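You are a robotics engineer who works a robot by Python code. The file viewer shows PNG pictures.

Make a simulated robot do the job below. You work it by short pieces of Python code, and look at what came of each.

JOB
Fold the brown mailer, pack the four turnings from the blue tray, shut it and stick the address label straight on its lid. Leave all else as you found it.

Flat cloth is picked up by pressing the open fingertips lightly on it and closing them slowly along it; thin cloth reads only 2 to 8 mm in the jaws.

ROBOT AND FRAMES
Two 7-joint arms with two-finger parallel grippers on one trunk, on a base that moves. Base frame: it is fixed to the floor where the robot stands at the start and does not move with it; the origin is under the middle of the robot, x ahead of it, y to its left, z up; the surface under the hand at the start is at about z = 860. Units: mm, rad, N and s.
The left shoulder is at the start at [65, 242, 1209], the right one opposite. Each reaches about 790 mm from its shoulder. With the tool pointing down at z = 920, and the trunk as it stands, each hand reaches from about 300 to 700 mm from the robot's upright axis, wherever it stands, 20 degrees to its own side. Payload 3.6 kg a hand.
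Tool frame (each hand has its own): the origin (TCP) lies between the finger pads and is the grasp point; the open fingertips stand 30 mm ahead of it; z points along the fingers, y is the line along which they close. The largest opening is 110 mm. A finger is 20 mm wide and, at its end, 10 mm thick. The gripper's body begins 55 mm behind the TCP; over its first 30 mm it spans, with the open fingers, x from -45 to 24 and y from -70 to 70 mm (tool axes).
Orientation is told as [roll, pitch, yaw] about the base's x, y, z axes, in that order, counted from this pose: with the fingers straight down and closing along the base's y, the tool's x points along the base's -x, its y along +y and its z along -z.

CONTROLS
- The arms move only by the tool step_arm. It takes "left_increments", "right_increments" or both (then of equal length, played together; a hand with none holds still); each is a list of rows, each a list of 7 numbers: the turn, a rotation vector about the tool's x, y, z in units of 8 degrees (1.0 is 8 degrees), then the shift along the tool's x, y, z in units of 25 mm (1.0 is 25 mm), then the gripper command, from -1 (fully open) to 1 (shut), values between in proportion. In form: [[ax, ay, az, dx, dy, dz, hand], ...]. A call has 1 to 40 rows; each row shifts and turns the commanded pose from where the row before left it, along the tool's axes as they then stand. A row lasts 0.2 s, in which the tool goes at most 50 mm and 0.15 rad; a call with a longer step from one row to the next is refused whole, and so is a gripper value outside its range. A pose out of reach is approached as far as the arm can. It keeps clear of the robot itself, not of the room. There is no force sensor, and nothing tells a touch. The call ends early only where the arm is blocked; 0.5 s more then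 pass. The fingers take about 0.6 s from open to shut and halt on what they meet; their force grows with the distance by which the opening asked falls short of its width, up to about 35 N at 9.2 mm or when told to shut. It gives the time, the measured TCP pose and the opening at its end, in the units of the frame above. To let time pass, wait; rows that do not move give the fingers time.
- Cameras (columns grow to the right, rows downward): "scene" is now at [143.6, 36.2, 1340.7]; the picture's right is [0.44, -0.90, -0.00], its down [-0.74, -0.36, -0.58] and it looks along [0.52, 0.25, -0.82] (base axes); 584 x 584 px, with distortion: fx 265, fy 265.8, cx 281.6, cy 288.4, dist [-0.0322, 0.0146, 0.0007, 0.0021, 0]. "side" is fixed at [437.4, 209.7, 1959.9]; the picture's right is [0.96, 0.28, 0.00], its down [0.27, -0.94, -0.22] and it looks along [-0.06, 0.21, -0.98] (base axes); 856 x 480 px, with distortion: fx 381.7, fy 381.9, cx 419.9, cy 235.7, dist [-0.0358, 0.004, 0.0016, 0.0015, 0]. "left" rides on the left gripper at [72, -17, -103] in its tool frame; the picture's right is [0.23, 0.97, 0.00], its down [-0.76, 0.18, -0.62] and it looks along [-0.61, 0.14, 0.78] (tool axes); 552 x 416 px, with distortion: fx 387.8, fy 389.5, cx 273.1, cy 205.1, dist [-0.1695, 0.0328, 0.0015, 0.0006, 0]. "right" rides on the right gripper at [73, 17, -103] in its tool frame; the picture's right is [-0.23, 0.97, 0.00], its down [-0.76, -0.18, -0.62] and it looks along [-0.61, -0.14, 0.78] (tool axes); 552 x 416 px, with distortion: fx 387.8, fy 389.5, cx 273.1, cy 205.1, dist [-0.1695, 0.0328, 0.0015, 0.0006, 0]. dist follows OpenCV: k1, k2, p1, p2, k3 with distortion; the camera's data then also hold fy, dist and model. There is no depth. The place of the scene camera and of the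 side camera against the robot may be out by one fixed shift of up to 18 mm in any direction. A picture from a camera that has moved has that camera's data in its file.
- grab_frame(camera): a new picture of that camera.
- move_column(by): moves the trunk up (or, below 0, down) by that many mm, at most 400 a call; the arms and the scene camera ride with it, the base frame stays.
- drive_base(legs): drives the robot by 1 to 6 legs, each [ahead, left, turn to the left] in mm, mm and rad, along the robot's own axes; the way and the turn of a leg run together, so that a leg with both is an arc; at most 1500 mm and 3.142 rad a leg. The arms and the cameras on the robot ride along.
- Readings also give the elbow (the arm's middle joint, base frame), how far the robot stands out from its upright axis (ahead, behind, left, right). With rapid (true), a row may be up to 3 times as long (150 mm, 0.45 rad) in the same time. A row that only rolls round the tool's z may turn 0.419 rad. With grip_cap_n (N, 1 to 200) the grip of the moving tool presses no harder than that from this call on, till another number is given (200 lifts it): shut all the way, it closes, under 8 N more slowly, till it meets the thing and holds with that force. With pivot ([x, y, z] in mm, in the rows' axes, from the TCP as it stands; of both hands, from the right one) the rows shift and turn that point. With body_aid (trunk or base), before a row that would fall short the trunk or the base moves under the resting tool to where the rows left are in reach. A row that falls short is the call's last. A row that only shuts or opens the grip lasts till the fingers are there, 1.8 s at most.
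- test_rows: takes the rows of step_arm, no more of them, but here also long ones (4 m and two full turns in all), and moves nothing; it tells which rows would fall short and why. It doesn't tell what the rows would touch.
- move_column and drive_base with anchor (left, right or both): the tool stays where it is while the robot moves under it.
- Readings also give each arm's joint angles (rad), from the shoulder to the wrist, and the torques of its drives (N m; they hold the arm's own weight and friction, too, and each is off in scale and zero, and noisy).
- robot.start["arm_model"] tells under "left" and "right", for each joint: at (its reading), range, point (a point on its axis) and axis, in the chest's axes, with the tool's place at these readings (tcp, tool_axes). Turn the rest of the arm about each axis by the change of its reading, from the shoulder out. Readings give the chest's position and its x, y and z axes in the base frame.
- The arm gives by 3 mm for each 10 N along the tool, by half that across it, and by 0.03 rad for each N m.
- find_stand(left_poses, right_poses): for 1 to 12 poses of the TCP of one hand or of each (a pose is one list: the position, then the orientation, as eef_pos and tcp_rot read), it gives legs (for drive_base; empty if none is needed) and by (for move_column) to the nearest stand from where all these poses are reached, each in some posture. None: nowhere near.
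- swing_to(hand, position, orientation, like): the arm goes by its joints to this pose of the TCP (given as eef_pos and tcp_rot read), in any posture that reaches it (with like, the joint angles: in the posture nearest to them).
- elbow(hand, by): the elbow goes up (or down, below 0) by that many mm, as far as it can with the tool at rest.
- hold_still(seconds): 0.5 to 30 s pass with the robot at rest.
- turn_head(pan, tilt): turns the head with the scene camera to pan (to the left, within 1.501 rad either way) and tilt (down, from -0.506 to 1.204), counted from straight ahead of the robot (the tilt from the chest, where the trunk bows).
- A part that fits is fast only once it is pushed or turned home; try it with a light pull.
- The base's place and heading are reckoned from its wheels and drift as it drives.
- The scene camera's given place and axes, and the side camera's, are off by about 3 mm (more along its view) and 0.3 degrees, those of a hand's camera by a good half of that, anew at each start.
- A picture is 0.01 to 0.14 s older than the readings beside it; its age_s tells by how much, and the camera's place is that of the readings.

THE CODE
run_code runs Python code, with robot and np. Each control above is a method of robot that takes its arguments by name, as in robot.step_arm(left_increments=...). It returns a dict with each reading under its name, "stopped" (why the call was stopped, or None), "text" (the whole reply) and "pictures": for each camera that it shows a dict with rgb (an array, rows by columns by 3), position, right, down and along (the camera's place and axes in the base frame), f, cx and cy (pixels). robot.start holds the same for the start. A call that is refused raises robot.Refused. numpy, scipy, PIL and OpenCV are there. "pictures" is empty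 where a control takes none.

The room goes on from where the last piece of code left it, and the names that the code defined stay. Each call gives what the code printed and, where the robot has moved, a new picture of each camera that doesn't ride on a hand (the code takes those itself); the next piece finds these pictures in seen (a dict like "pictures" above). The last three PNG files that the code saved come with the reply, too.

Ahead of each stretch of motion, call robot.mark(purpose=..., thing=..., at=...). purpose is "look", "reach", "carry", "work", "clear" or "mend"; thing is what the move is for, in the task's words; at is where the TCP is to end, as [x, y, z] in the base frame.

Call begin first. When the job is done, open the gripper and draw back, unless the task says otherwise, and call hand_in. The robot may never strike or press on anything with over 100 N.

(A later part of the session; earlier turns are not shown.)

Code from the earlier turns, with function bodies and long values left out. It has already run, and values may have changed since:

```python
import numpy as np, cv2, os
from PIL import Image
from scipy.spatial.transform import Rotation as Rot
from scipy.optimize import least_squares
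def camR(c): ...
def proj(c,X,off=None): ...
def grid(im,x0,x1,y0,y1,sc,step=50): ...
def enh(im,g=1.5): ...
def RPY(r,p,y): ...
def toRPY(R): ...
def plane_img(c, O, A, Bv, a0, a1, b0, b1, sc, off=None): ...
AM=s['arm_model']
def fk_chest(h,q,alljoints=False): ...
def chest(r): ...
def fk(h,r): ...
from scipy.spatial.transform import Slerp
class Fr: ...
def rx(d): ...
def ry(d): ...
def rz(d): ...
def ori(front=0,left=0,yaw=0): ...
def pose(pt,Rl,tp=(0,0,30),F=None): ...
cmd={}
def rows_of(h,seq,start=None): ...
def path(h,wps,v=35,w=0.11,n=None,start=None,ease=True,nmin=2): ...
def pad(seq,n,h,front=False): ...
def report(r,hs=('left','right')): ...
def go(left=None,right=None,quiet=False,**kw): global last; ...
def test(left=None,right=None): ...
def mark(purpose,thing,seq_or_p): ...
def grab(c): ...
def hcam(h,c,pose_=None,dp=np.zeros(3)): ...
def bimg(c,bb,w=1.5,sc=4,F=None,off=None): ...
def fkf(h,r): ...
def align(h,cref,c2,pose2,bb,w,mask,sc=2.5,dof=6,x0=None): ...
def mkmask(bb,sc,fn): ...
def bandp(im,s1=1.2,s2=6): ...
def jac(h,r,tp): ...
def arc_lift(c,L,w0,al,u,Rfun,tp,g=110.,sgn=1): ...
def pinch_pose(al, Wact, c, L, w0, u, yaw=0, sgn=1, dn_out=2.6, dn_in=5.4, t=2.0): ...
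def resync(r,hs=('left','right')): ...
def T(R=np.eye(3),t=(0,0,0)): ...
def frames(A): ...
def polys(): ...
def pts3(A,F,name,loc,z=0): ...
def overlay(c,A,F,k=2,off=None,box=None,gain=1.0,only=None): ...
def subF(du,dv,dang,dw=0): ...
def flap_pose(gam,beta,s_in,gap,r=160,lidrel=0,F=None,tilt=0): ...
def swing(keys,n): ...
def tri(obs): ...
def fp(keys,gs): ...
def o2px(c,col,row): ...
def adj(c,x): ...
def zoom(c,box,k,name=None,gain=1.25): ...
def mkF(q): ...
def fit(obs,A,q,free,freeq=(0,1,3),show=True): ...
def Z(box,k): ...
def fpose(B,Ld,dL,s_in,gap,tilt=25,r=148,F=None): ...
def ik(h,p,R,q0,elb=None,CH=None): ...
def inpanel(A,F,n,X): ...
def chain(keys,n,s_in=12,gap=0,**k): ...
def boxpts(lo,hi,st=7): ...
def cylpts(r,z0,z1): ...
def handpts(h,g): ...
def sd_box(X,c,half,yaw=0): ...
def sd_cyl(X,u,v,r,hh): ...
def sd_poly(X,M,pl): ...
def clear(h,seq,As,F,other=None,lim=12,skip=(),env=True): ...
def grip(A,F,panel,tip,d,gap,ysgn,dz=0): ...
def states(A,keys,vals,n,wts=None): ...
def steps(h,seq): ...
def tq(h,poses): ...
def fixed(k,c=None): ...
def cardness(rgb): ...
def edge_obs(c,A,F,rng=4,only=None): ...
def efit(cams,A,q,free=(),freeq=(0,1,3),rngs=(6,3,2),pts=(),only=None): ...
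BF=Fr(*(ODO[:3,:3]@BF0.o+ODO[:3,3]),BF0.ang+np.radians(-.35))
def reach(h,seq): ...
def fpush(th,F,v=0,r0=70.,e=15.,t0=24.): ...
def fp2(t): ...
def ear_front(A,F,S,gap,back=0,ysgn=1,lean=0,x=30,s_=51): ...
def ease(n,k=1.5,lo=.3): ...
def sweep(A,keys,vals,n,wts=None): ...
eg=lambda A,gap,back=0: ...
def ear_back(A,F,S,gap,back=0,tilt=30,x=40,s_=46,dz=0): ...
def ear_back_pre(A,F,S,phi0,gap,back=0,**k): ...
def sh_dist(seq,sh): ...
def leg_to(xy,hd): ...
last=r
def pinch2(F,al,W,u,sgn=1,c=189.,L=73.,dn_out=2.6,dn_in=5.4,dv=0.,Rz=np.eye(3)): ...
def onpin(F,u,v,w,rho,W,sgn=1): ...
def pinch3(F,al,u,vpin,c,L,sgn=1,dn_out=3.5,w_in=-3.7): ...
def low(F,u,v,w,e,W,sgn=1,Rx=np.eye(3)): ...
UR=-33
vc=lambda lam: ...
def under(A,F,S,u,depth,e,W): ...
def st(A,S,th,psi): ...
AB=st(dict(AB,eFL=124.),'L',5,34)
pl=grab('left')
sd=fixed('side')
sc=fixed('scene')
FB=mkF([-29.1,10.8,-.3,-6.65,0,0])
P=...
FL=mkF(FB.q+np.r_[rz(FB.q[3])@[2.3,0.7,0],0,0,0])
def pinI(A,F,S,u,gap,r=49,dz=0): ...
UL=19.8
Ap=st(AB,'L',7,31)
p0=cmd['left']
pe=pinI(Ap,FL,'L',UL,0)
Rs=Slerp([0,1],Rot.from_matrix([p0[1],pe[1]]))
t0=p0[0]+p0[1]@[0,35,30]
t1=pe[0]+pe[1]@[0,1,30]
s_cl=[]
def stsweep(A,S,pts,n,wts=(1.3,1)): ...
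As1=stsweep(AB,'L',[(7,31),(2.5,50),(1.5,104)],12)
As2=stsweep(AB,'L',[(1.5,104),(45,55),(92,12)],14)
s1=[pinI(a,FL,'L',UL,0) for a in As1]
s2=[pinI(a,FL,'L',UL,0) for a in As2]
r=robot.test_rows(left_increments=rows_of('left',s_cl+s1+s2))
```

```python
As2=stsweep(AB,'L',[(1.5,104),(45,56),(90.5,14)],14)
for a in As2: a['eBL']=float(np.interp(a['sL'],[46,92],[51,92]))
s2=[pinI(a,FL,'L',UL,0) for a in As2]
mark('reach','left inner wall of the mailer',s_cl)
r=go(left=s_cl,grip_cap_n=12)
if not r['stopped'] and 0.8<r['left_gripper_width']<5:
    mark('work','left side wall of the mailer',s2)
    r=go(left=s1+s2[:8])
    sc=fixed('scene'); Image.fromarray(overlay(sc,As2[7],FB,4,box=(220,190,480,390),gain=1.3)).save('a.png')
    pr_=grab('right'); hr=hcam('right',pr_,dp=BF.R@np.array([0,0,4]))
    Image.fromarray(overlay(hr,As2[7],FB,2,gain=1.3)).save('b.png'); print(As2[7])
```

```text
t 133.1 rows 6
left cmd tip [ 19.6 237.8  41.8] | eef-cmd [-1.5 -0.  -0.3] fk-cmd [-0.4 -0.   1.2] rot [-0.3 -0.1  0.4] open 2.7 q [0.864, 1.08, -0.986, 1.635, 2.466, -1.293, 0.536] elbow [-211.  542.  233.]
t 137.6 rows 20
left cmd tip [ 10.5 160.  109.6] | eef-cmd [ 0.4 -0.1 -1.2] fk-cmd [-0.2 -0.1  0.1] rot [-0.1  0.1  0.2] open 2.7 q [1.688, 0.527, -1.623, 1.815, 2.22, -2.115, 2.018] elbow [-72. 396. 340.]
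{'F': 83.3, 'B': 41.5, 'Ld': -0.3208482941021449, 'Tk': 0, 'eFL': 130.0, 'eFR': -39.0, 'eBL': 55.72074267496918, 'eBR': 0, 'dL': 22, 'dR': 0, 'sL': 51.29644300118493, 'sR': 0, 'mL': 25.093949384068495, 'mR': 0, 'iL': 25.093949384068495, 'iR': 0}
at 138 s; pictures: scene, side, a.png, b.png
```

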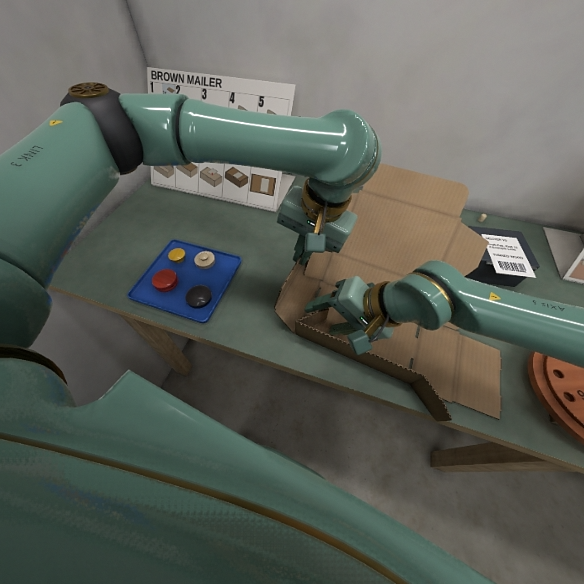

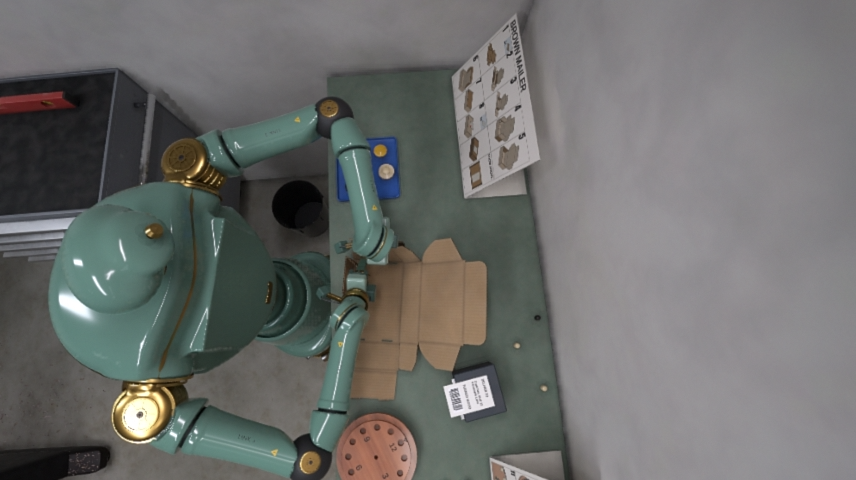

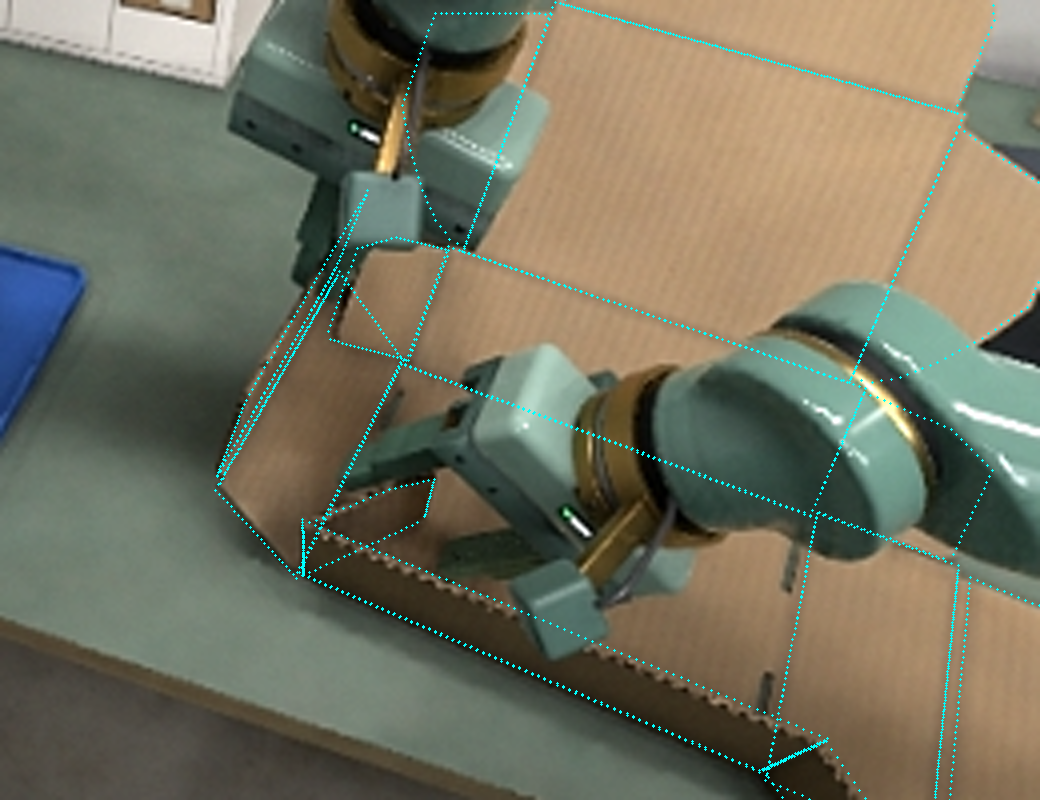

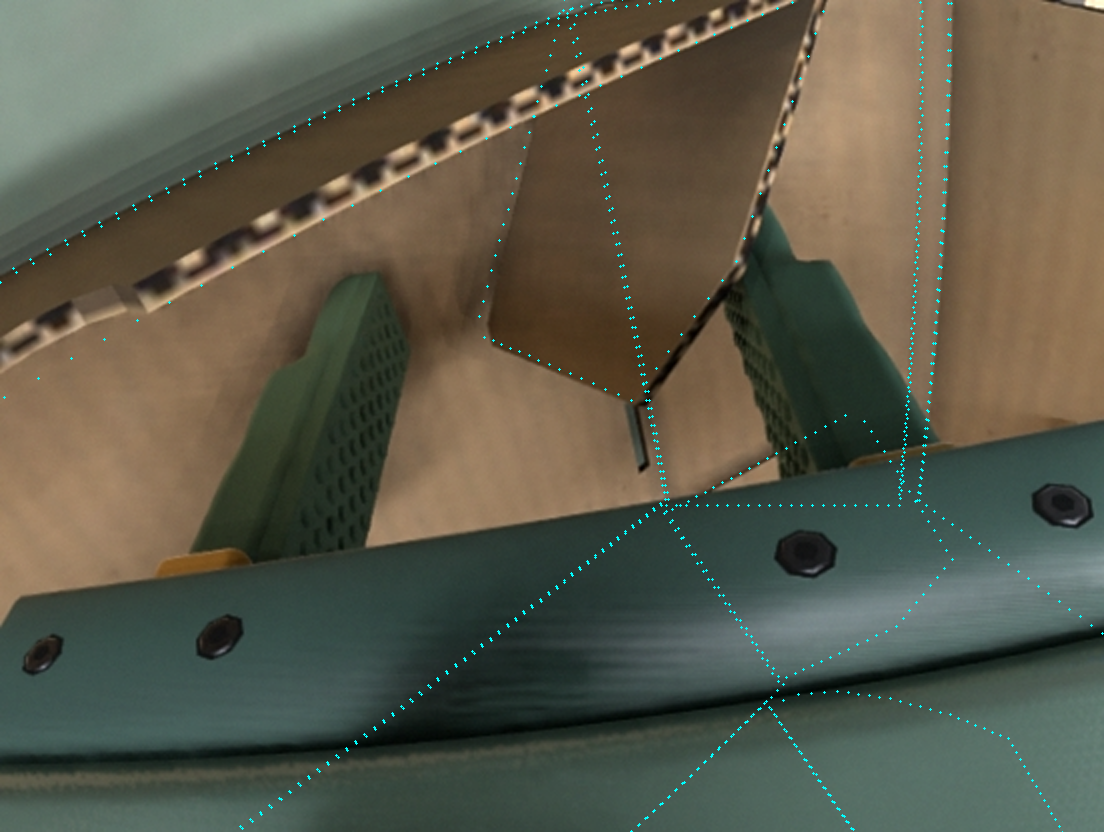

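```python
As3=stsweep(dict(AB,eBL=60.),'L',[(90.5,14),(65,26),(45,36)],8)
s3=[pinI(a,FL,'L',UL,0) for a in As3]
r=go(left=s2[8:])
sc=fixed('scene'); Image.fromarray(overlay(sc,As2[-1],FB,4,box=(220,190,480,390),gain=1.3)).save('a.png')
if not r['stopped']:
    print(steps('left',s3)); mark('work','left side wall of the mailer',s3)
    r=go(left=s3)
    sc=fixed('scene'); Image.fromarray(overlay(sc,As3[-1],FB,4,box=(220,190,480,390),gain=1.3)).save('b.png')
```

```text
t 139.0 rows 6
left cmd tip [  4.8 110.9 124.6] | eef-cmd [ 0.4  1.6 -1.4] fk-cmd [ 0.8  2.1 -1.5] rot [ 0.3 -0.   0.2] open 2.7 q [1.747, 0.344, -1.663, 1.703, 2.309, -2.166, 2.115] elbow [-57. 341. 361.]
(np.float64(0.058), np.float64(12.7))
t 141.1 rows 8
left cmd tip [ 13.4 184.3 104.3] | eef-cmd [0.  0.7 0.6] fk-cmd [-0.8  1.2  0.4] rot [-0.5 -0.2  0.1] open 2.7 q [1.431, 0.812, -1.312, 1.92, 2.091, -1.871, 1.677] elbow [-115.  476.  291.]
at 141 s; pictures: scene, side, a.png, b.png
```

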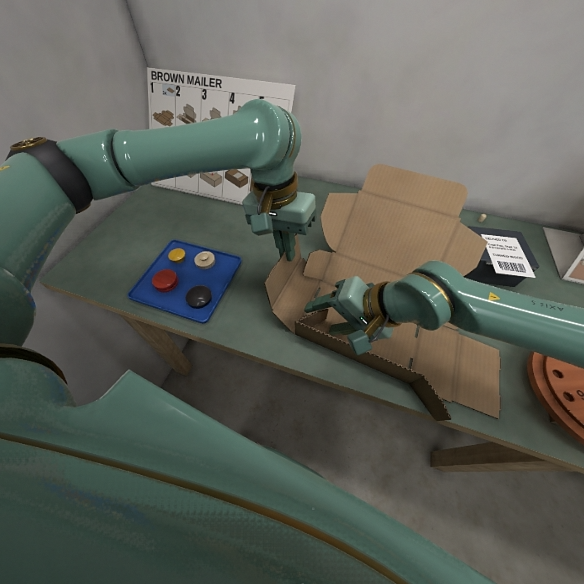

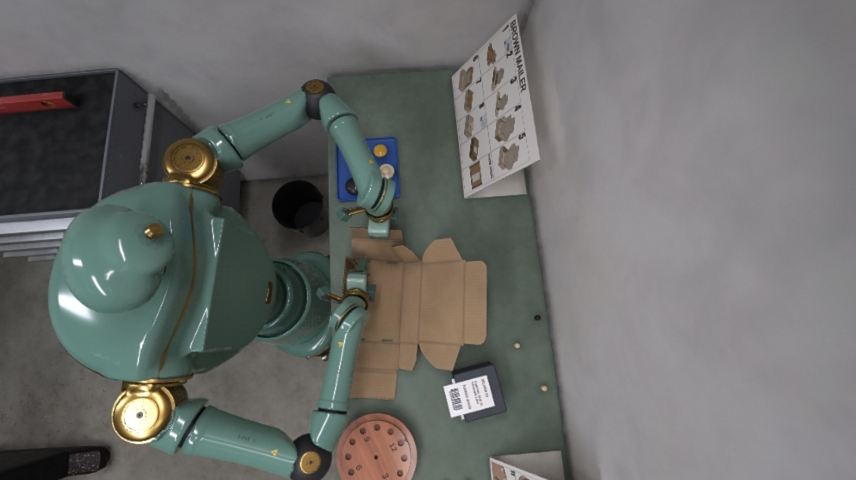

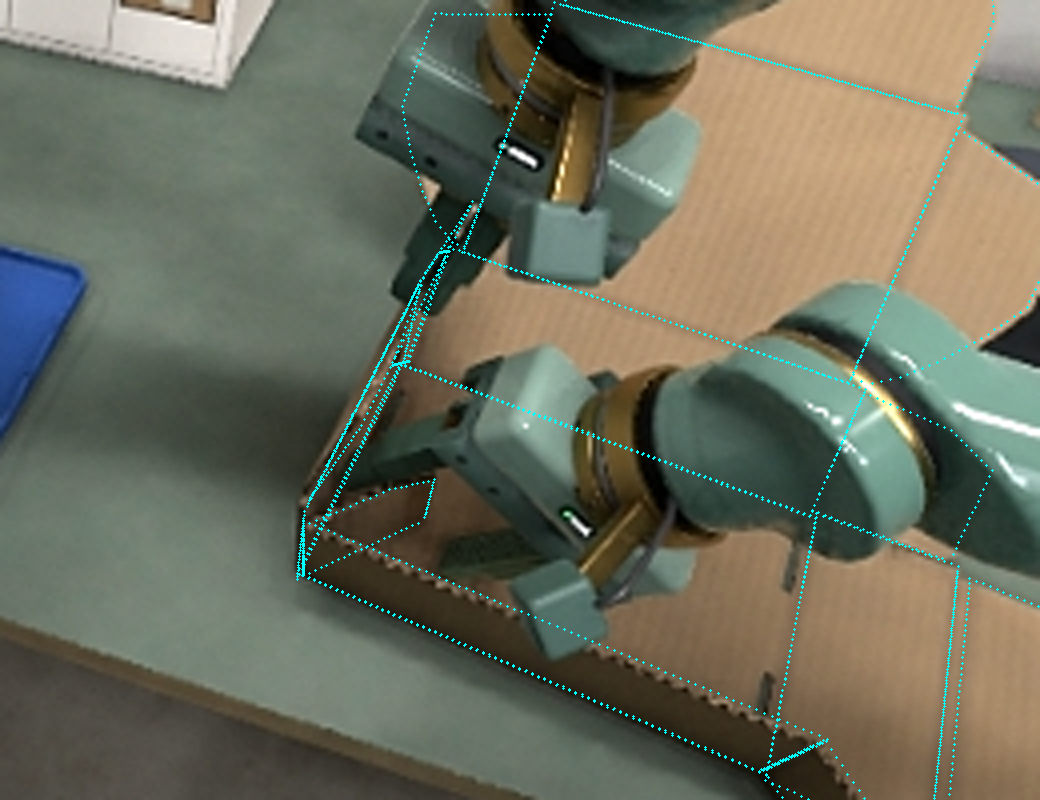

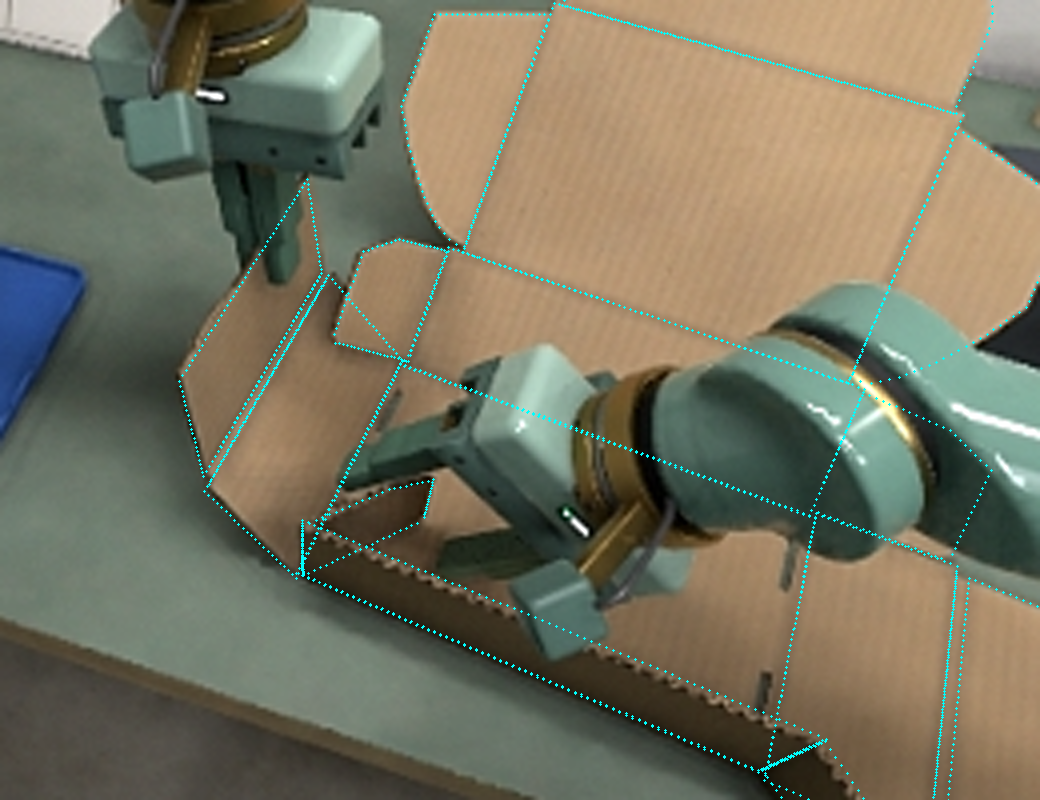

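```python
AB=st(dict(AB,eBL=58.),'L',45,36)
print({h:[tuple(np.round(x,2)) for x in AM[h]['range']] for h in AM})
def earR(A,F,gap,back=0,tilt=30,x=40,s_=46,dz=0,flip=False):
    dv=np.array([np.sin(np.radians(tilt)),-np.cos(np.radians(tilt))])
    return grip(A,F,'eBR',np.array([x,-s_])+back*dv,dv,gap,-1 if flip else 1,dz)
def earRpre(A,F,phi0,gap,back=0,**k):
    A1=dict(A,eBR=phi0); p,R,_=earR(A1,F,gap,back,dz=gap/2-5,**k)
    return (p+pts3(A,F,'eBR',(50,-68))[0]-pts3(A1,F,'eBR',(50,-68))[0],R,float(gap))
for flip in (False,True):
  for tilt in (25,35,45):
    k=dict(tilt=tilt,x=39.5,flip=flip)
    print('--- flip',flip,'tilt',tilt)
    for ph in (20,30):
        s=[earRpre(AB,FB,ph,22,b,**k) for b in (30,15,0)]; print(ph,end=' '); clear('right',s,AB,FB,lim=12,skip=('eBR',))
    reach('right',s)
    for e in (30,60,90,120):
        A=dict(AB,B=88.,eBR=e); s=[earR(A,FB,0,**k)]; print('B88 ear',e,end=' '); clear('right',s,A,FB,lim=15,skip=('eBR',))
```

```text
{'left': [(np.float64(-1.15), np.float64(2.97)), (np.float64(-0.4), np.float64(2.57)), (np.float64(-2.57), np.float64(2.57)), (np.float64(0.03), np.float64(2.51)), (np.float64(-2.86), np.float64(2.86)), (np.float64(-2.86), np.float64(2.86)), (np.float64(-3.0), np.float64(3.0))], 'right': [(np.float64(-1.15), np.float64(2.97)), (np.float64(-0.4), np.float64(2.57)), (np.float64(-2.57), np.float64(2.57)), (np.float64(0.03), np.float64(2.51)), (np.float64(-2.86), np.float64(2.86)), (np.float64(-2.86), np.float64(2.86)), (np.float64(-3.0), np.float64(3.0))]}
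--- flip False tilt 25
20 right clear: {'f-/table': (5.8, 2)}
30 right clear: {'f-/table': (4.5, 2)}
right wrist-shoulder 524 0 525 2
B88 ear 30 right clear: {'cam/table': (8.5, 0)}
B88 ear 60 right clear: {'cam/eFR': (13.1, 0)}
B88 ear 90 right clear: {'body/F': (1.3, 0), 'body/eFR': (1.9, 0)}
B88 ear 120 right clear: {'body/F': (-0.6, 0), 'cam/F': (-0.5, 0), 'wrist/F': (0.9, 0), 'cam/table': (11.0, 0)}
--- flip False tilt 35
20 right clear: {'f-/table': (6.7, 2)}
30 right clear: {'f-/table': (5.6, 2)}
right wrist-shoulder 546 2 548 0
B88 ear 30 right clear: {}
B88 ear 60 right clear: {}
B88 ear 90 right clear: {}
B88 ear 120 right clear: {'cam/F': (0.3, 0), 'body/F': (12.4, 0)}
--- flip False tilt 45
20 right clear: {'body/label': (2.3, 0), 'f-/table': (7.8, 2)}
30 right clear: {'f-/table': (6.9, 2), 'body/label': (11.3, 1)}
right wrist-shoulder 569 2 574 0
B88 ear 30 right clear: {}
B88 ear 60 right clear: {}
B88 ear 90 right clear: {}
B88 ear 120 right clear: {'cam/F': (1.1, 0)}
--- flip True tilt 25
20 right clear: {'f+/table': (5.8, 2)}
30 right clear: {'f+/table': (4.5, 2)}
right wrist-shoulder 524 0 525 2
B88 ear 30 right clear: {}
B88 ear 60 right clear: {'body/eFR': (14.5, 0)}
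B88 ear 90 right clear: {'body/eFR': (-0.9, 0), 'body/F': (0.6, 0)}
B88 ear 120 right clear: {'body/F': (-0.8, 0), 'wrist/F': (0.6, 0)}
--- flip True tilt 35
20 right clear: {'f+/table': (6.7, 2)}
30 right clear: {'f+/table': (5.6, 2)}
right wrist-shoulder 546 2 548 0
B88 ear 30 right clear: {}
B88 ear 60 right clear: {}
B88 ear 90 right clear: {'body/eFR': (0.6, 0), 'body/F': (1.1, 0)}
B88 ear 120 right clear: {'body/F': (3.8, 0)}
--- flip True tilt 45
20 right clear: {'body/label': (4.0, 0), 'f+/table': (7.8, 2)}
30 right clear: {'f+/table': (6.9, 2)}
right wrist-shoulder 569 2 574 0
B88 ear 30 right clear: {}
B88 ear 60 right clear: {}
B88 ear 90 right clear: {'body/F': (13.8, 0)}
B88 ear 120 right clear: {}
at 141 s; pictures: none, as the robot has not moved
```

```python
kR=dict(tilt=36,x=39.5)
FBo=mkF([-29.2,14.2,-.3,-6.7,0,0])  # frame in which the pin was set
r0=[onpin(FBo,UR,vc(38),4,38,63),onpin(FBo,UR,vc(35),6,35,76),onpin(FBo,UR,vc(32),7,32,88),onpin(FBo,UR,vc(30),12,30,94),onpin(FBo,UR+2,vc(30)-3,33,30,94)]
e1=earRpre(AB,FB,20,22,48,**kR); e1=(e1[0]+np.array([0,0,22]),e1[1],e1[2]); e2=earRpre(AB,FB,20,22,26,**kR); e3=earRpre(AB,FB,20,22,0,**kR)
Rm=Slerp([0,1],Rot.from_matrix([r0[-1][1],e1[1]]))
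m1=(*pose((-10,20,70),FB.R.T@Rm(.25).as_matrix(),F=FB),70.); m2=(*pose((70,-165,85),FB.R.T@Rm(.85).as_matrix(),F=FB),30.)
sR=path('right',r0+[m1,m2,e1,e2],v=33,w=.12)
Ae=dict(AB,eFL=79.)
print(len(sR),steps('right',sR)); clear('right',sR,Ae,FB,('left',cmd['left']),lim=15); reach('right',sR)
s_in=path('right',[e3],start=e2,n=3)
A20=dict(Ae,eBR=20.); s_cl=path('right',[earR(A20,FB,0,**kR)],start=e3,n=4)
AsB=sweep(A20,['B','eBR'],[[41.5,20],[52,62],[79,100]],15)
s_sw=[earR(a,FB,0,**kR) for a in AsB]
print(steps('right',sR+s_in+s_cl+s_sw)); clear('right',s_sw,AsB,FB,('left',cmd['left']),lim=25,skip=('eBR',)); reach('right',s_sw)
clear('left',[tuple(cmd['left'])]*len(AsB),AsB,FB,lim=30,skip=('iL',))
r=test(right=sR+s_in+s_cl+s_sw+[earR(dict(AsB[-1],B=89),FB,0,**kR)])
```

```text
17 (np.float64(0.092), np.float64(35.6))
right clear: {'f+/eFL': (1.0, 1), 'f-/base': (2.0, 0), 'f-/table': (3.7, 0), 'f-/eBR': (4.1, 16), 'f+/eBR': (12.9, 16)}
right wrist-shoulder 403 5 577 15
(np.float64(0.119), np.float64(35.6))
right clear: {'cam/F': (15.0, 14)}
right wrist-shoulder 330 12 538 0
left clear: {'body/dL': (22.0, 14)}
right hand would fall short: row 9, 10, 11, 12, 13, 14, 15, 16, 17, 18, 19, 20, 21, 22, 23, 24, 25, 26, 27, 28, 29, 40 (row 9: joint 7 at its end (1 is at the shoulder); short by 13.0 mm and 0.035 rad; another posture of the arm reaches the last pose; with body_aid the robot looks for a place from which the rows are in reach)
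at 141 s; pictures: scene, side
```

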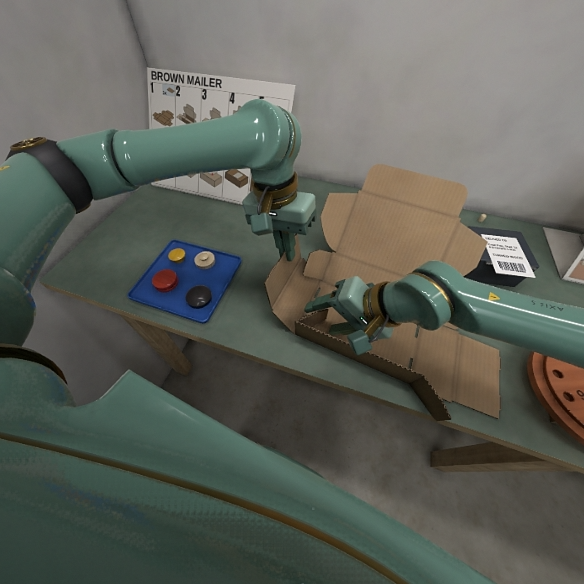

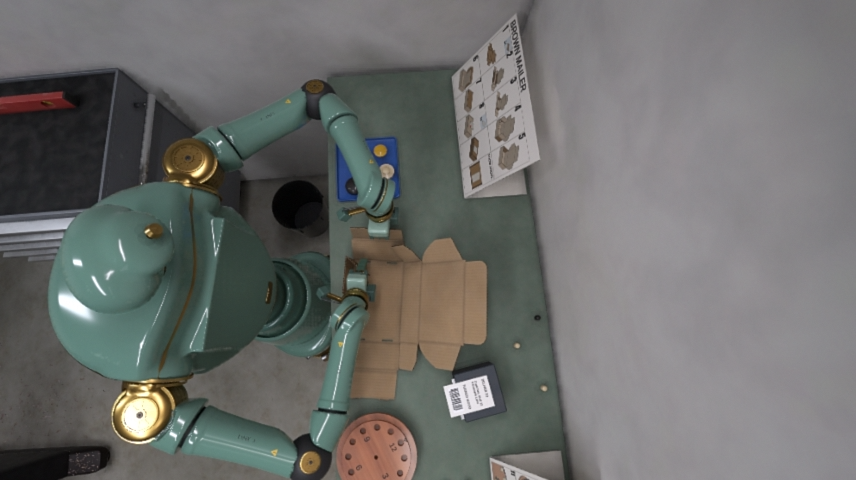

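```python
def qpath(h,seq,q0=None,elb=None,every=2,show=True):
    q=np.array(q0 if q0 is not None else last[h+'_joint angles'],float); out=[]
    for i,(p,R,g) in enumerate(seq):
        q,e,el=ik(h,p,R,q,elb); out.append(q)
        if show and (i%every==0 or i==len(seq)-1): print(i,q.round(2),round(e,1),BF.l(el).round(0))
    return np.array(out)
_=qpath('right',sR+s_in+s_cl+s_sw+[earR(dict(AsB[-1],B=89),FB,0,**kR)],every=3)
print(); _=qpath('right',sR+s_in+s_cl+s_sw+[earR(dict(AsB[-1],B=89),FB,0,**kR)],every=3,elb=861.5+230)
```

```text
0 [ 1.46  0.39 -1.75  1.84 -2.03  0.86 -1.9 ] 0.0 [-148. -306.  270.]
3 [ 1.57  0.37 -1.74  1.84 -1.94  0.98 -2.  ] 0.0 [-138. -301.  305.]
6 [ 1.51  0.67 -1.67  1.85 -1.64  0.96 -2.64] 0.0 [-188. -380.  296.]
9 [ 1.44  0.84 -1.56  1.69 -1.36  1.15 -3.35] 0.0 [-228. -419.  288.]
12 [ 1.43  0.81 -1.53  1.32 -1.24  1.49 -4.  ] 0.0 [-222. -413.  285.]
15 [ 1.41  0.58 -1.58  0.78 -1.26  1.8  -4.5 ] 0.0 [-177. -357.  269.]
18 [ 1.36  0.56 -1.56  0.83 -1.24  1.7  -4.44] 0.0 [-180. -354.  254.]
21 [ 1.35  0.6  -1.55  0.92 -1.24  1.65 -4.38] 0.0 [-186. -362.  255.]
24 [ 1.36  0.69 -1.53  1.13 -1.26  1.5  -4.18] 0.0 [-202. -385.  263.]
27 [ 1.45  0.84 -1.58  1.6  -1.54  1.14 -3.43] 0.0 [-230. -420.  290.]
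30 [ 1.54  0.84 -1.66  1.9  -2.08  1.13 -2.69] 0.0 [-225. -419.  308.]
33 [ 1.55  0.77 -1.73  2.11 -2.64  1.37 -2.19] 0.0 [-208. -404.  306.]
36 [ 1.57  0.58 -1.87  2.18 -3.08  1.76 -1.88] 0.0 [-170. -359.  303.]
39 [ 1.59  0.36 -2.13  2.19 -3.52  2.13 -1.65] 0.0 [-140. -303.  300.]

0 [ 1.29  0.4  -1.56  1.84 -2.15  1.04 -2.01] 0.0 [-163. -308.  230.]
3 [ 1.28  0.37 -1.4   1.84 -2.21  1.33 -2.18] 0.0 [-159. -299.  230.]
6 [ 1.21  0.64 -1.28  1.85 -1.93  1.27 -2.71] 0.0 [-206. -373.  230.]
9 [ 1.13  0.79 -1.13  1.69 -1.69  1.41 -3.34] 0.0 [-242. -407.  230.]
12 [ 1.14  0.75 -1.03  1.32 -1.66  1.74 -3.97] 0.0 [-233. -400.  230.]
15 [ 1.22  0.53 -1.03  0.78 -1.8   2.01 -4.5 ] 0.0 [-186. -347.  230.]
18 [ 1.23  0.55 -1.24  0.83 -1.55  1.82 -4.42] 0.0 [-187. -349.  230.]
21 [ 1.23  0.58 -1.26  0.92 -1.51  1.76 -4.36] 0.0 [-194. -358.  230.]
24 [ 1.2   0.66 -1.2   1.13 -1.55  1.65 -4.15] 0.0 [-211. -379.  230.]
27 [ 1.13  0.79 -1.11  1.6  -1.89  1.42 -3.48] 0.0 [-243. -409.  230.]
30 [ 1.13  0.79 -1.14  1.9  -2.36  1.49 -2.91] 0.0 [-242. -408.  230.]
33 [ 1.17  0.75 -1.3   2.11 -2.83  1.65 -2.5 ] 0.0 [-231. -398.  230.]
36 [ 1.25  0.61 -1.53  2.18 -3.3   1.97 -2.23] 0.0 [-199. -364.  230.]
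39 [ 1.31  0.48 -1.84  2.19 -3.78  2.25 -2.02] 0.0 [-175. -330.  230.]
at 141 s; pictures: none, as the robot has not moved
```

```python
kR=dict(tilt=44,x=39.5,flip=True); PH=29; GP=28
e1=earRpre(AB,FB,PH,GP,44,**kR); e1=(e1[0]+FB.R@np.array([-8,0,22]),e1[1],e1[2]); e2=earRpre(AB,FB,PH,GP,27,**kR); e3=earRpre(AB,FB,PH,GP,0,**kR)
Rm=Slerp([0,1],Rot.from_matrix([r0[-1][1],e1[1]]))
print(np.degrees(Rot.from_matrix(r0[-1][1].T@e1[1]).as_rotvec()).round(0))
m1=(*pose((-10,20,80),FB.R.T@Rm(.22).as_matrix(),F=FB),60.); m2=(*pose((70,-165,85),FB.R.T@Rm(.85).as_matrix(),F=FB),GP)
sR=path('right',r0+[m1,m2,e1,e2],v=33,w=.135)
print(len(sR),steps('right',sR)); clear('right',sR,Ae,FB,('left',cmd['left']),lim=18); reach('right',sR)
s_in=path('right',[e3],start=e2,n=3)
A20=dict(Ae,eBR=float(PH)); s_cl=path('right',[earR(A20,FB,0,**kR)],start=e3,n=4)
clear('right',s_in,Ae,FB,lim=18)
for top in (85,105):
    AsB=sweep(A20,['B','eBR'],[[41.5,PH],[52,62],[79,top]],14)
    s_sw=[earR(a,FB,0,**kR) for a in AsB]; fin=[earR(dict(AsB[-1],B=b),FB,0,**kR) for b in (84,89)]
    print(steps('right',s_sw[:1]) and '', top); clear('right',s_sw+fin,AsB+[dict(AsB[-1],B=b) for b in (84,89)],FB,('left',cmd['left']),lim=25,skip=('eBR',))
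    r=test(right=sR+s_in+s_cl+s_sw+fin)
_=qpath('right',sR+s_in+s_cl+s_sw+fin,every=4)
```

```text
[ 16.  21. 139.]
26 (np.float64(0.117), np.float64(25.2))
right clear: {'f-/base': (2.0, 0), 'f+/eFL': (2.2, 0), 'f-/table': (3.7, 0), 'f+/eBR': (3.9, 25), 'f-/eBR': (14.6, 25), 'body/label': (15.4, 25)}
right wrist-shoulder 410 0 570 25
right clear: {'f+/eBR': (3.8, 2), 'f-/eBR': (5.1, 2), 'f+/table': (6.8, 2), 'body/label': (15.4, 1), 'cam/dR': (16.6, 2)}
 85
right clear: {'body/F': (8.5, 15), 'body/eFR': (11.0, 15)}
right hand would fall short: row 39, 40 (row 39: joint 3, 5 at its end (1 is at the shoulder); short by 5.0 mm and 0.035 rad; another posture of the arm reaches the last pose; with body_aid the robot looks for a place from which the rows are in reach)
 105
right clear: {'body/F': (9.4, 15), 'body/eFR': (22.6, 15)}
every row is in reach
0 [ 1.46  0.39 -1.75  1.84 -2.03  0.86 -1.9 ] 0.0 [-148. -306.  270.]
4 [ 1.59  0.36 -1.71  1.82 -1.9   1.1  -1.77] 0.0 [-136. -299.  312.]
8 [ 1.58  0.52 -1.66  1.78 -1.73  1.22 -1.63] 0.0 [-159. -345.  312.]
12 [ 1.57  0.65 -1.64  1.69 -1.59  1.34 -1.5 ] 0.0 [-183. -377.  312.]
16 [ 1.56  0.73 -1.64  1.52 -1.47  1.48 -1.36] 0.0 [-198. -395.  312.]
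20 [ 1.56  0.71 -1.66  1.26 -1.38  1.63 -1.2 ] 0.0 [-195. -391.  310.]
24 [ 1.51  0.57 -1.68  0.89 -1.33  1.74 -1.12] 0.0 [-170. -356.  292.]
28 [ 1.44  0.53 -1.67  0.9  -1.32  1.65 -1.08] 0.0 [-168. -346.  273.]
32 [ 1.47  0.62 -1.65  1.08 -1.32  1.6  -0.96] 0.0 [-181. -368.  283.]
36 [ 1.58  0.77 -1.7   1.62 -1.66  1.24 -0.09] 0.0 [-206. -404.  314.]
40 [ 1.66  0.72 -1.79  1.96 -2.28  1.3   0.76] 0.0 [-196. -395.  331.]
44 [ 1.69  0.51 -1.92  2.09 -2.79  1.69  1.32] 0.0 [-156. -341.  334.]
48 [ 1.69  0.32 -2.11  2.14 -3.17  1.98  1.64] 0.0 [-132. -291.  330.]
at 141 s; pictures: scene, side
```

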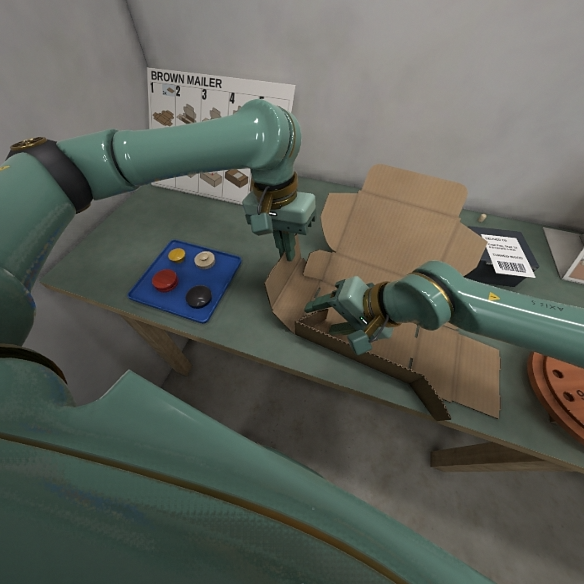

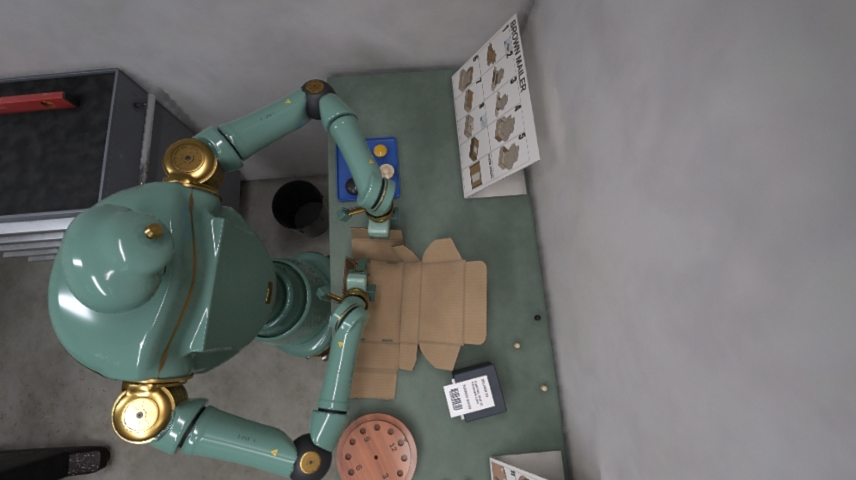

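```python
for way in ([[41.5,PH],[48,128],[62,80],[79,55]],[[41.5,PH],[56,128],[79,55]],[[41.5,PH],[60,135],[79,50]]):
    n1=15; n2=12
    AsB=sweep(A20,['B','eBR'],way[:2],n1)+sweep(A20,['B','eBR'],way[1:],n2)
    s_sw=[earR(a,FB,0,**kR) for a in AsB]; Af=[dict(AsB[-1],B=b) for b in (84,89)]; fin=[earR(a,FB,0,**kR) for a in Af]
    print(way,steps('right',s_cl[-1:]+s_sw)[0] and np.round(np.linalg.norm(np.array(rows_of('right',s_sw,s_cl[-1]))[:,:3],axis=1).max()*np.radians(8),3)); clear('right',s_sw+fin,AsB+Af,FB,('left',cmd['left']),lim=25,skip=('eBR',))
    Q=qpath('right',sR+s_in+s_cl+s_sw+fin,show=False); print(Q[len(sR)+7:][::4].round(2),Q[-1].round(2))
r=test(right=sR+s_in+s_cl+s_sw+fin)
```

```text
[[41.5, 29], [48, 128], [62, 80], [79, 55]] 0.13
right clear: {'f-/B': (23.6, 14)}
[[ 1.49  0.65 -1.66  1.18 -1.36  1.52 -0.81]
 [ 1.64  0.68 -1.75  1.56 -1.69  1.34  0.06]
 [ 1.77  0.48 -1.88  1.63 -1.98  1.51  0.69]
 [ 1.82  0.15 -2.01  1.4  -2.05  1.79  0.99]
 [ 1.82  0.18 -2.01  1.5  -2.12  1.76  1.1 ]
 [ 1.8   0.56 -1.95  1.93 -2.28  1.38  1.04]
 [ 1.71  0.86 -1.97  2.12 -2.47  0.97  0.87]
 [ 1.51  0.99 -1.93  2.23 -2.96  0.85  0.93]] [ 1.51  0.99 -1.93  2.23 -2.96  0.85  0.93]
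[[41.5, 29], [56, 128], [79, 55]] 0.122
right clear: {'f-/B': (23.6, 14)}
[[ 1.49  0.66 -1.65  1.19 -1.36  1.51 -0.81]
 [ 1.63  0.71 -1.74  1.62 -1.73  1.3   0.11]
 [ 1.76  0.52 -1.87  1.74 -2.09  1.48  0.8 ]
 [ 1.81  0.2  -1.99  1.56 -2.2   1.78  1.16]
 [ 1.81  0.21 -2.    1.65 -2.28  1.77  1.29]
 [ 1.81  0.53 -2.    2.04 -2.52  1.44  1.27]
 [ 1.76  0.84 -2.05  2.17 -2.61  0.97  1.02]
 [ 1.59  0.98 -2.02  2.23 -2.99  0.83  1.01]] [ 1.59  0.98 -2.02  2.23 -2.99  0.83  1.01]
[[41.5, 29], [60, 135], [79, 50]] 0.135
right clear: {'f-/B': (19.5, 14)}
[[ 1.49  0.66 -1.65  1.2  -1.36  1.51 -0.79]
 [ 1.64  0.71 -1.75  1.67 -1.79  1.29  0.2 ]
 [ 1.77  0.48 -1.88  1.77 -2.17  1.53  0.92]
 [ 1.8   0.14 -2.    1.53 -2.26  1.85  1.26]
 [ 1.8   0.16 -2.01  1.63 -2.34  1.84  1.38]
 [ 1.81  0.52 -2.02  2.06 -2.58  1.47  1.33]
 [ 1.77  0.86 -2.08  2.16 -2.57  0.89  0.98]
 [ 1.61  1.   -2.04  2.19 -2.86  0.69  0.9 ]] [ 1.61  1.   -2.04  2.19 -2.86  0.69  0.9 ]
every row is in reach
at 141 s; pictures: scene, side
```

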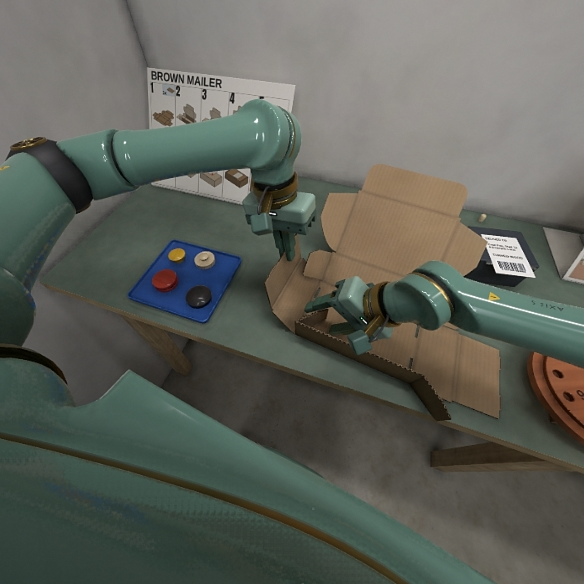

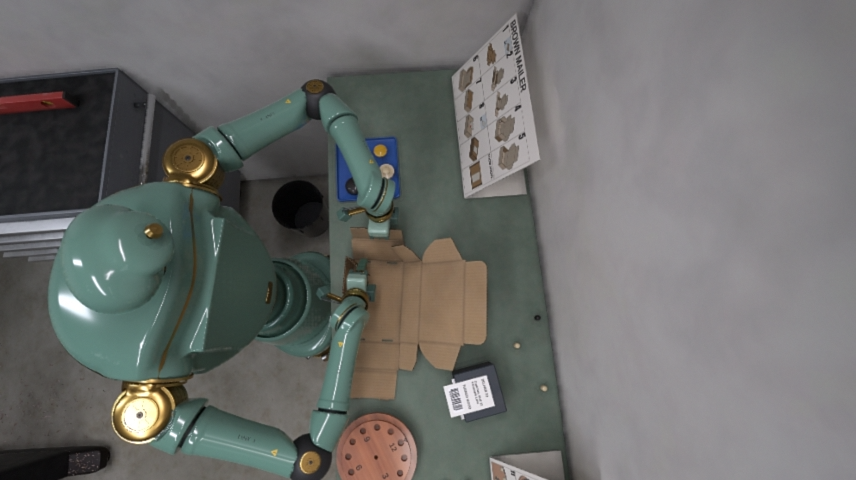

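```python
mark('reach','right back ear of the mailer',e3[0])
r=go(right=sR)
AB=dict(Ae)
sc=fixed('scene'); sd=fixed('side')
A1,F1_=efit([sd,sc],AB,FB.q,free=('B','F','eBR'))
Image.fromarray(overlay(sc,AB,FB,4,box=(220,190,480,390),gain=1.3)).save('a.png')
pr_=grab('right'); hr=hcam('right',pr_)
Image.fromarray(overlay(hr,AB,FB,2,gain=1.3)).save('b.png')
```

```text
t 146.6 rows 26
right cmd tip [  62.2 -175.7   44.3] | eef-cmd [ 1.5  0.6 -0.9] fk-cmd [ 1.8  1.8 -0.5] rot [0.1 0.1 0.1] open 27.9 q [1.478, 0.532, -1.663, 0.843, -1.346, 1.742, -1.14] elbow [-165. -345.  282.]
{'B': 41.7, 'F': 82.0, 'eBR': -2.0} frame [-28.2   9.6  -0.3  -6.8   0.    0. ] n [220, 176] med 0.22
at 147 s; pictures: scene, side, a.png, b.png
```

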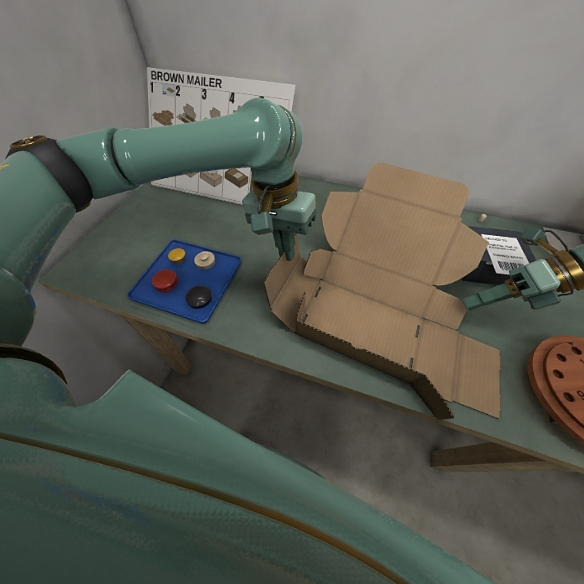

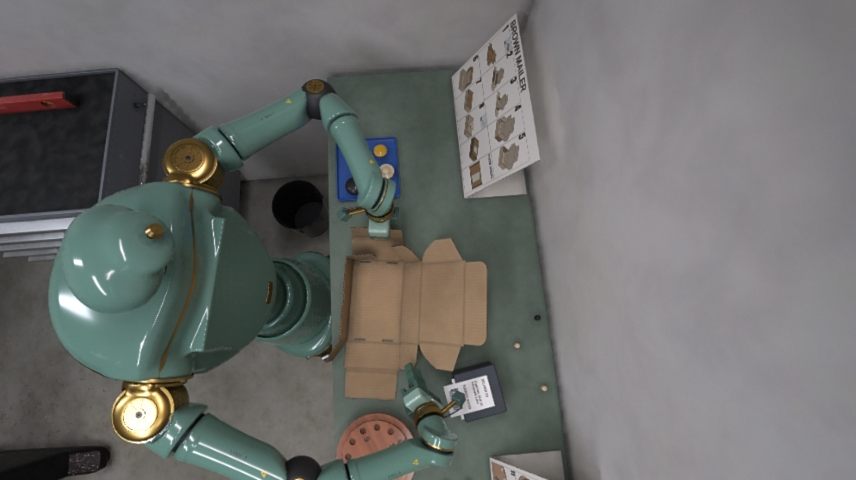

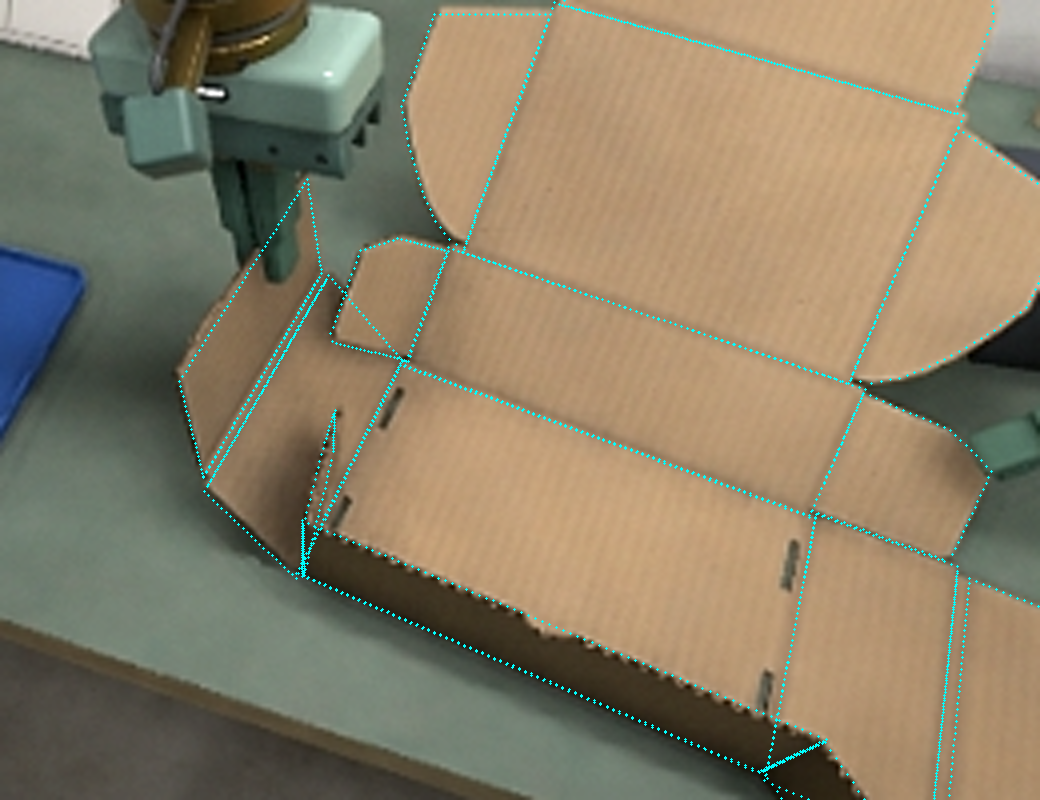

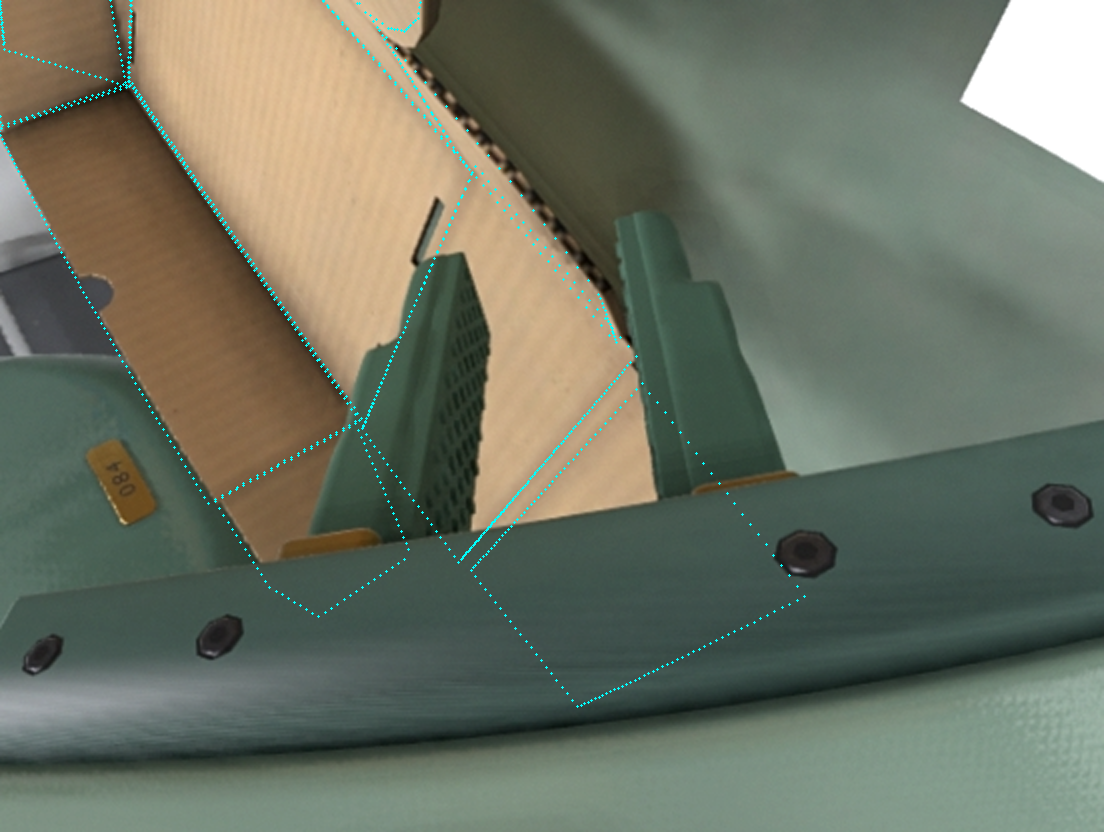

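```python
AB.update(eBR=-2.,F=82.5)
e3=earRpre(AB,FB,PH,GP,0,**kR); e25=earRpre(AB,FB,PH,GP,19,**kR)
s_in=path('right',[e25,e3],n=4)
A20=dict(AB,eBR=float(PH)); s_cl=path('right',[earR(A20,FB,0,**kR)],start=e3,n=5)
AsB1=sweep(A20,['B','eBR'],[[41.5,PH],[57,134]],16); AsB2=sweep(A20,['B','eBR'],[[57,134],[79,56]],12)
for a in AsB1+AsB2: a['eBL']=float(np.interp(a['B'],[41.5,57,79],[58,62,74]))
s_a=[earR(a,FB,0,**kR) for a in AsB1]; s_b=[earR(a,FB,0,**kR) for a in AsB2]
print(steps('right',s_in+s_cl+s_a+s_b)); clear('right',s_in,AB,FB,lim=10)
r=go(right=s_in+s_cl,grip_cap_n=22)
if not r['stopped'] and .8<r['right_gripper_width']<5:
    mark('work','right back ear and back wall of the mailer',s_a)
    r=go(right=s_a); report(r,('left',))
    sc=fixed('scene'); Image.fromarray(overlay(sc,AsB1[-1],FB,3,box=(220,80,520,430),gain=1.3)).save('a.png')
```

```text
(np.float64(0.126), np.float64(9.7))
right clear: {'f+/eBR': (3.2, 0), 'f-/eBR': (3.8, 3), 'f+/table': (5.0, 3)}
t 149.1 rows 9
right cmd tip [  40.3 -151.9   43.6] | eef-cmd [ 0.7 -1.4 -1.1] fk-cmd [ 1.7  0.  -0.7] rot [ 0.3 -0.   0. ] open 2.1 q [1.456, 0.614, -1.628, 1.073, -1.34, 1.609, -0.969] elbow [-182. -366.  279.]
t 152.7 rows 16
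right cmd tip [ 27.8 -77.7  51.8] | eef-cmd [ 0.3  0.2 -0.5] fk-cmd [-0.3  1.1 -1.3] rot [ 0.3  0.  -0. ] open 2.1 q [1.789, -0.007, -2.068, 1.309, -2.187, 1.951, 1.255] elbow [-112. -191.  361.]
left cmd tip [ 13.4 184.3 104.3] | eef-cmd [0.4 1.  0.9] fk-cmd [-0.2  2.4  0.7] rot [-0.1 -0.3  0.1] open 2.7 q [1.438, 0.81, -1.318, 1.918, 2.096, -1.88, 1.686] elbow [-116.  476.  293.]
at 153 s; pictures: scene, side, a.png
```

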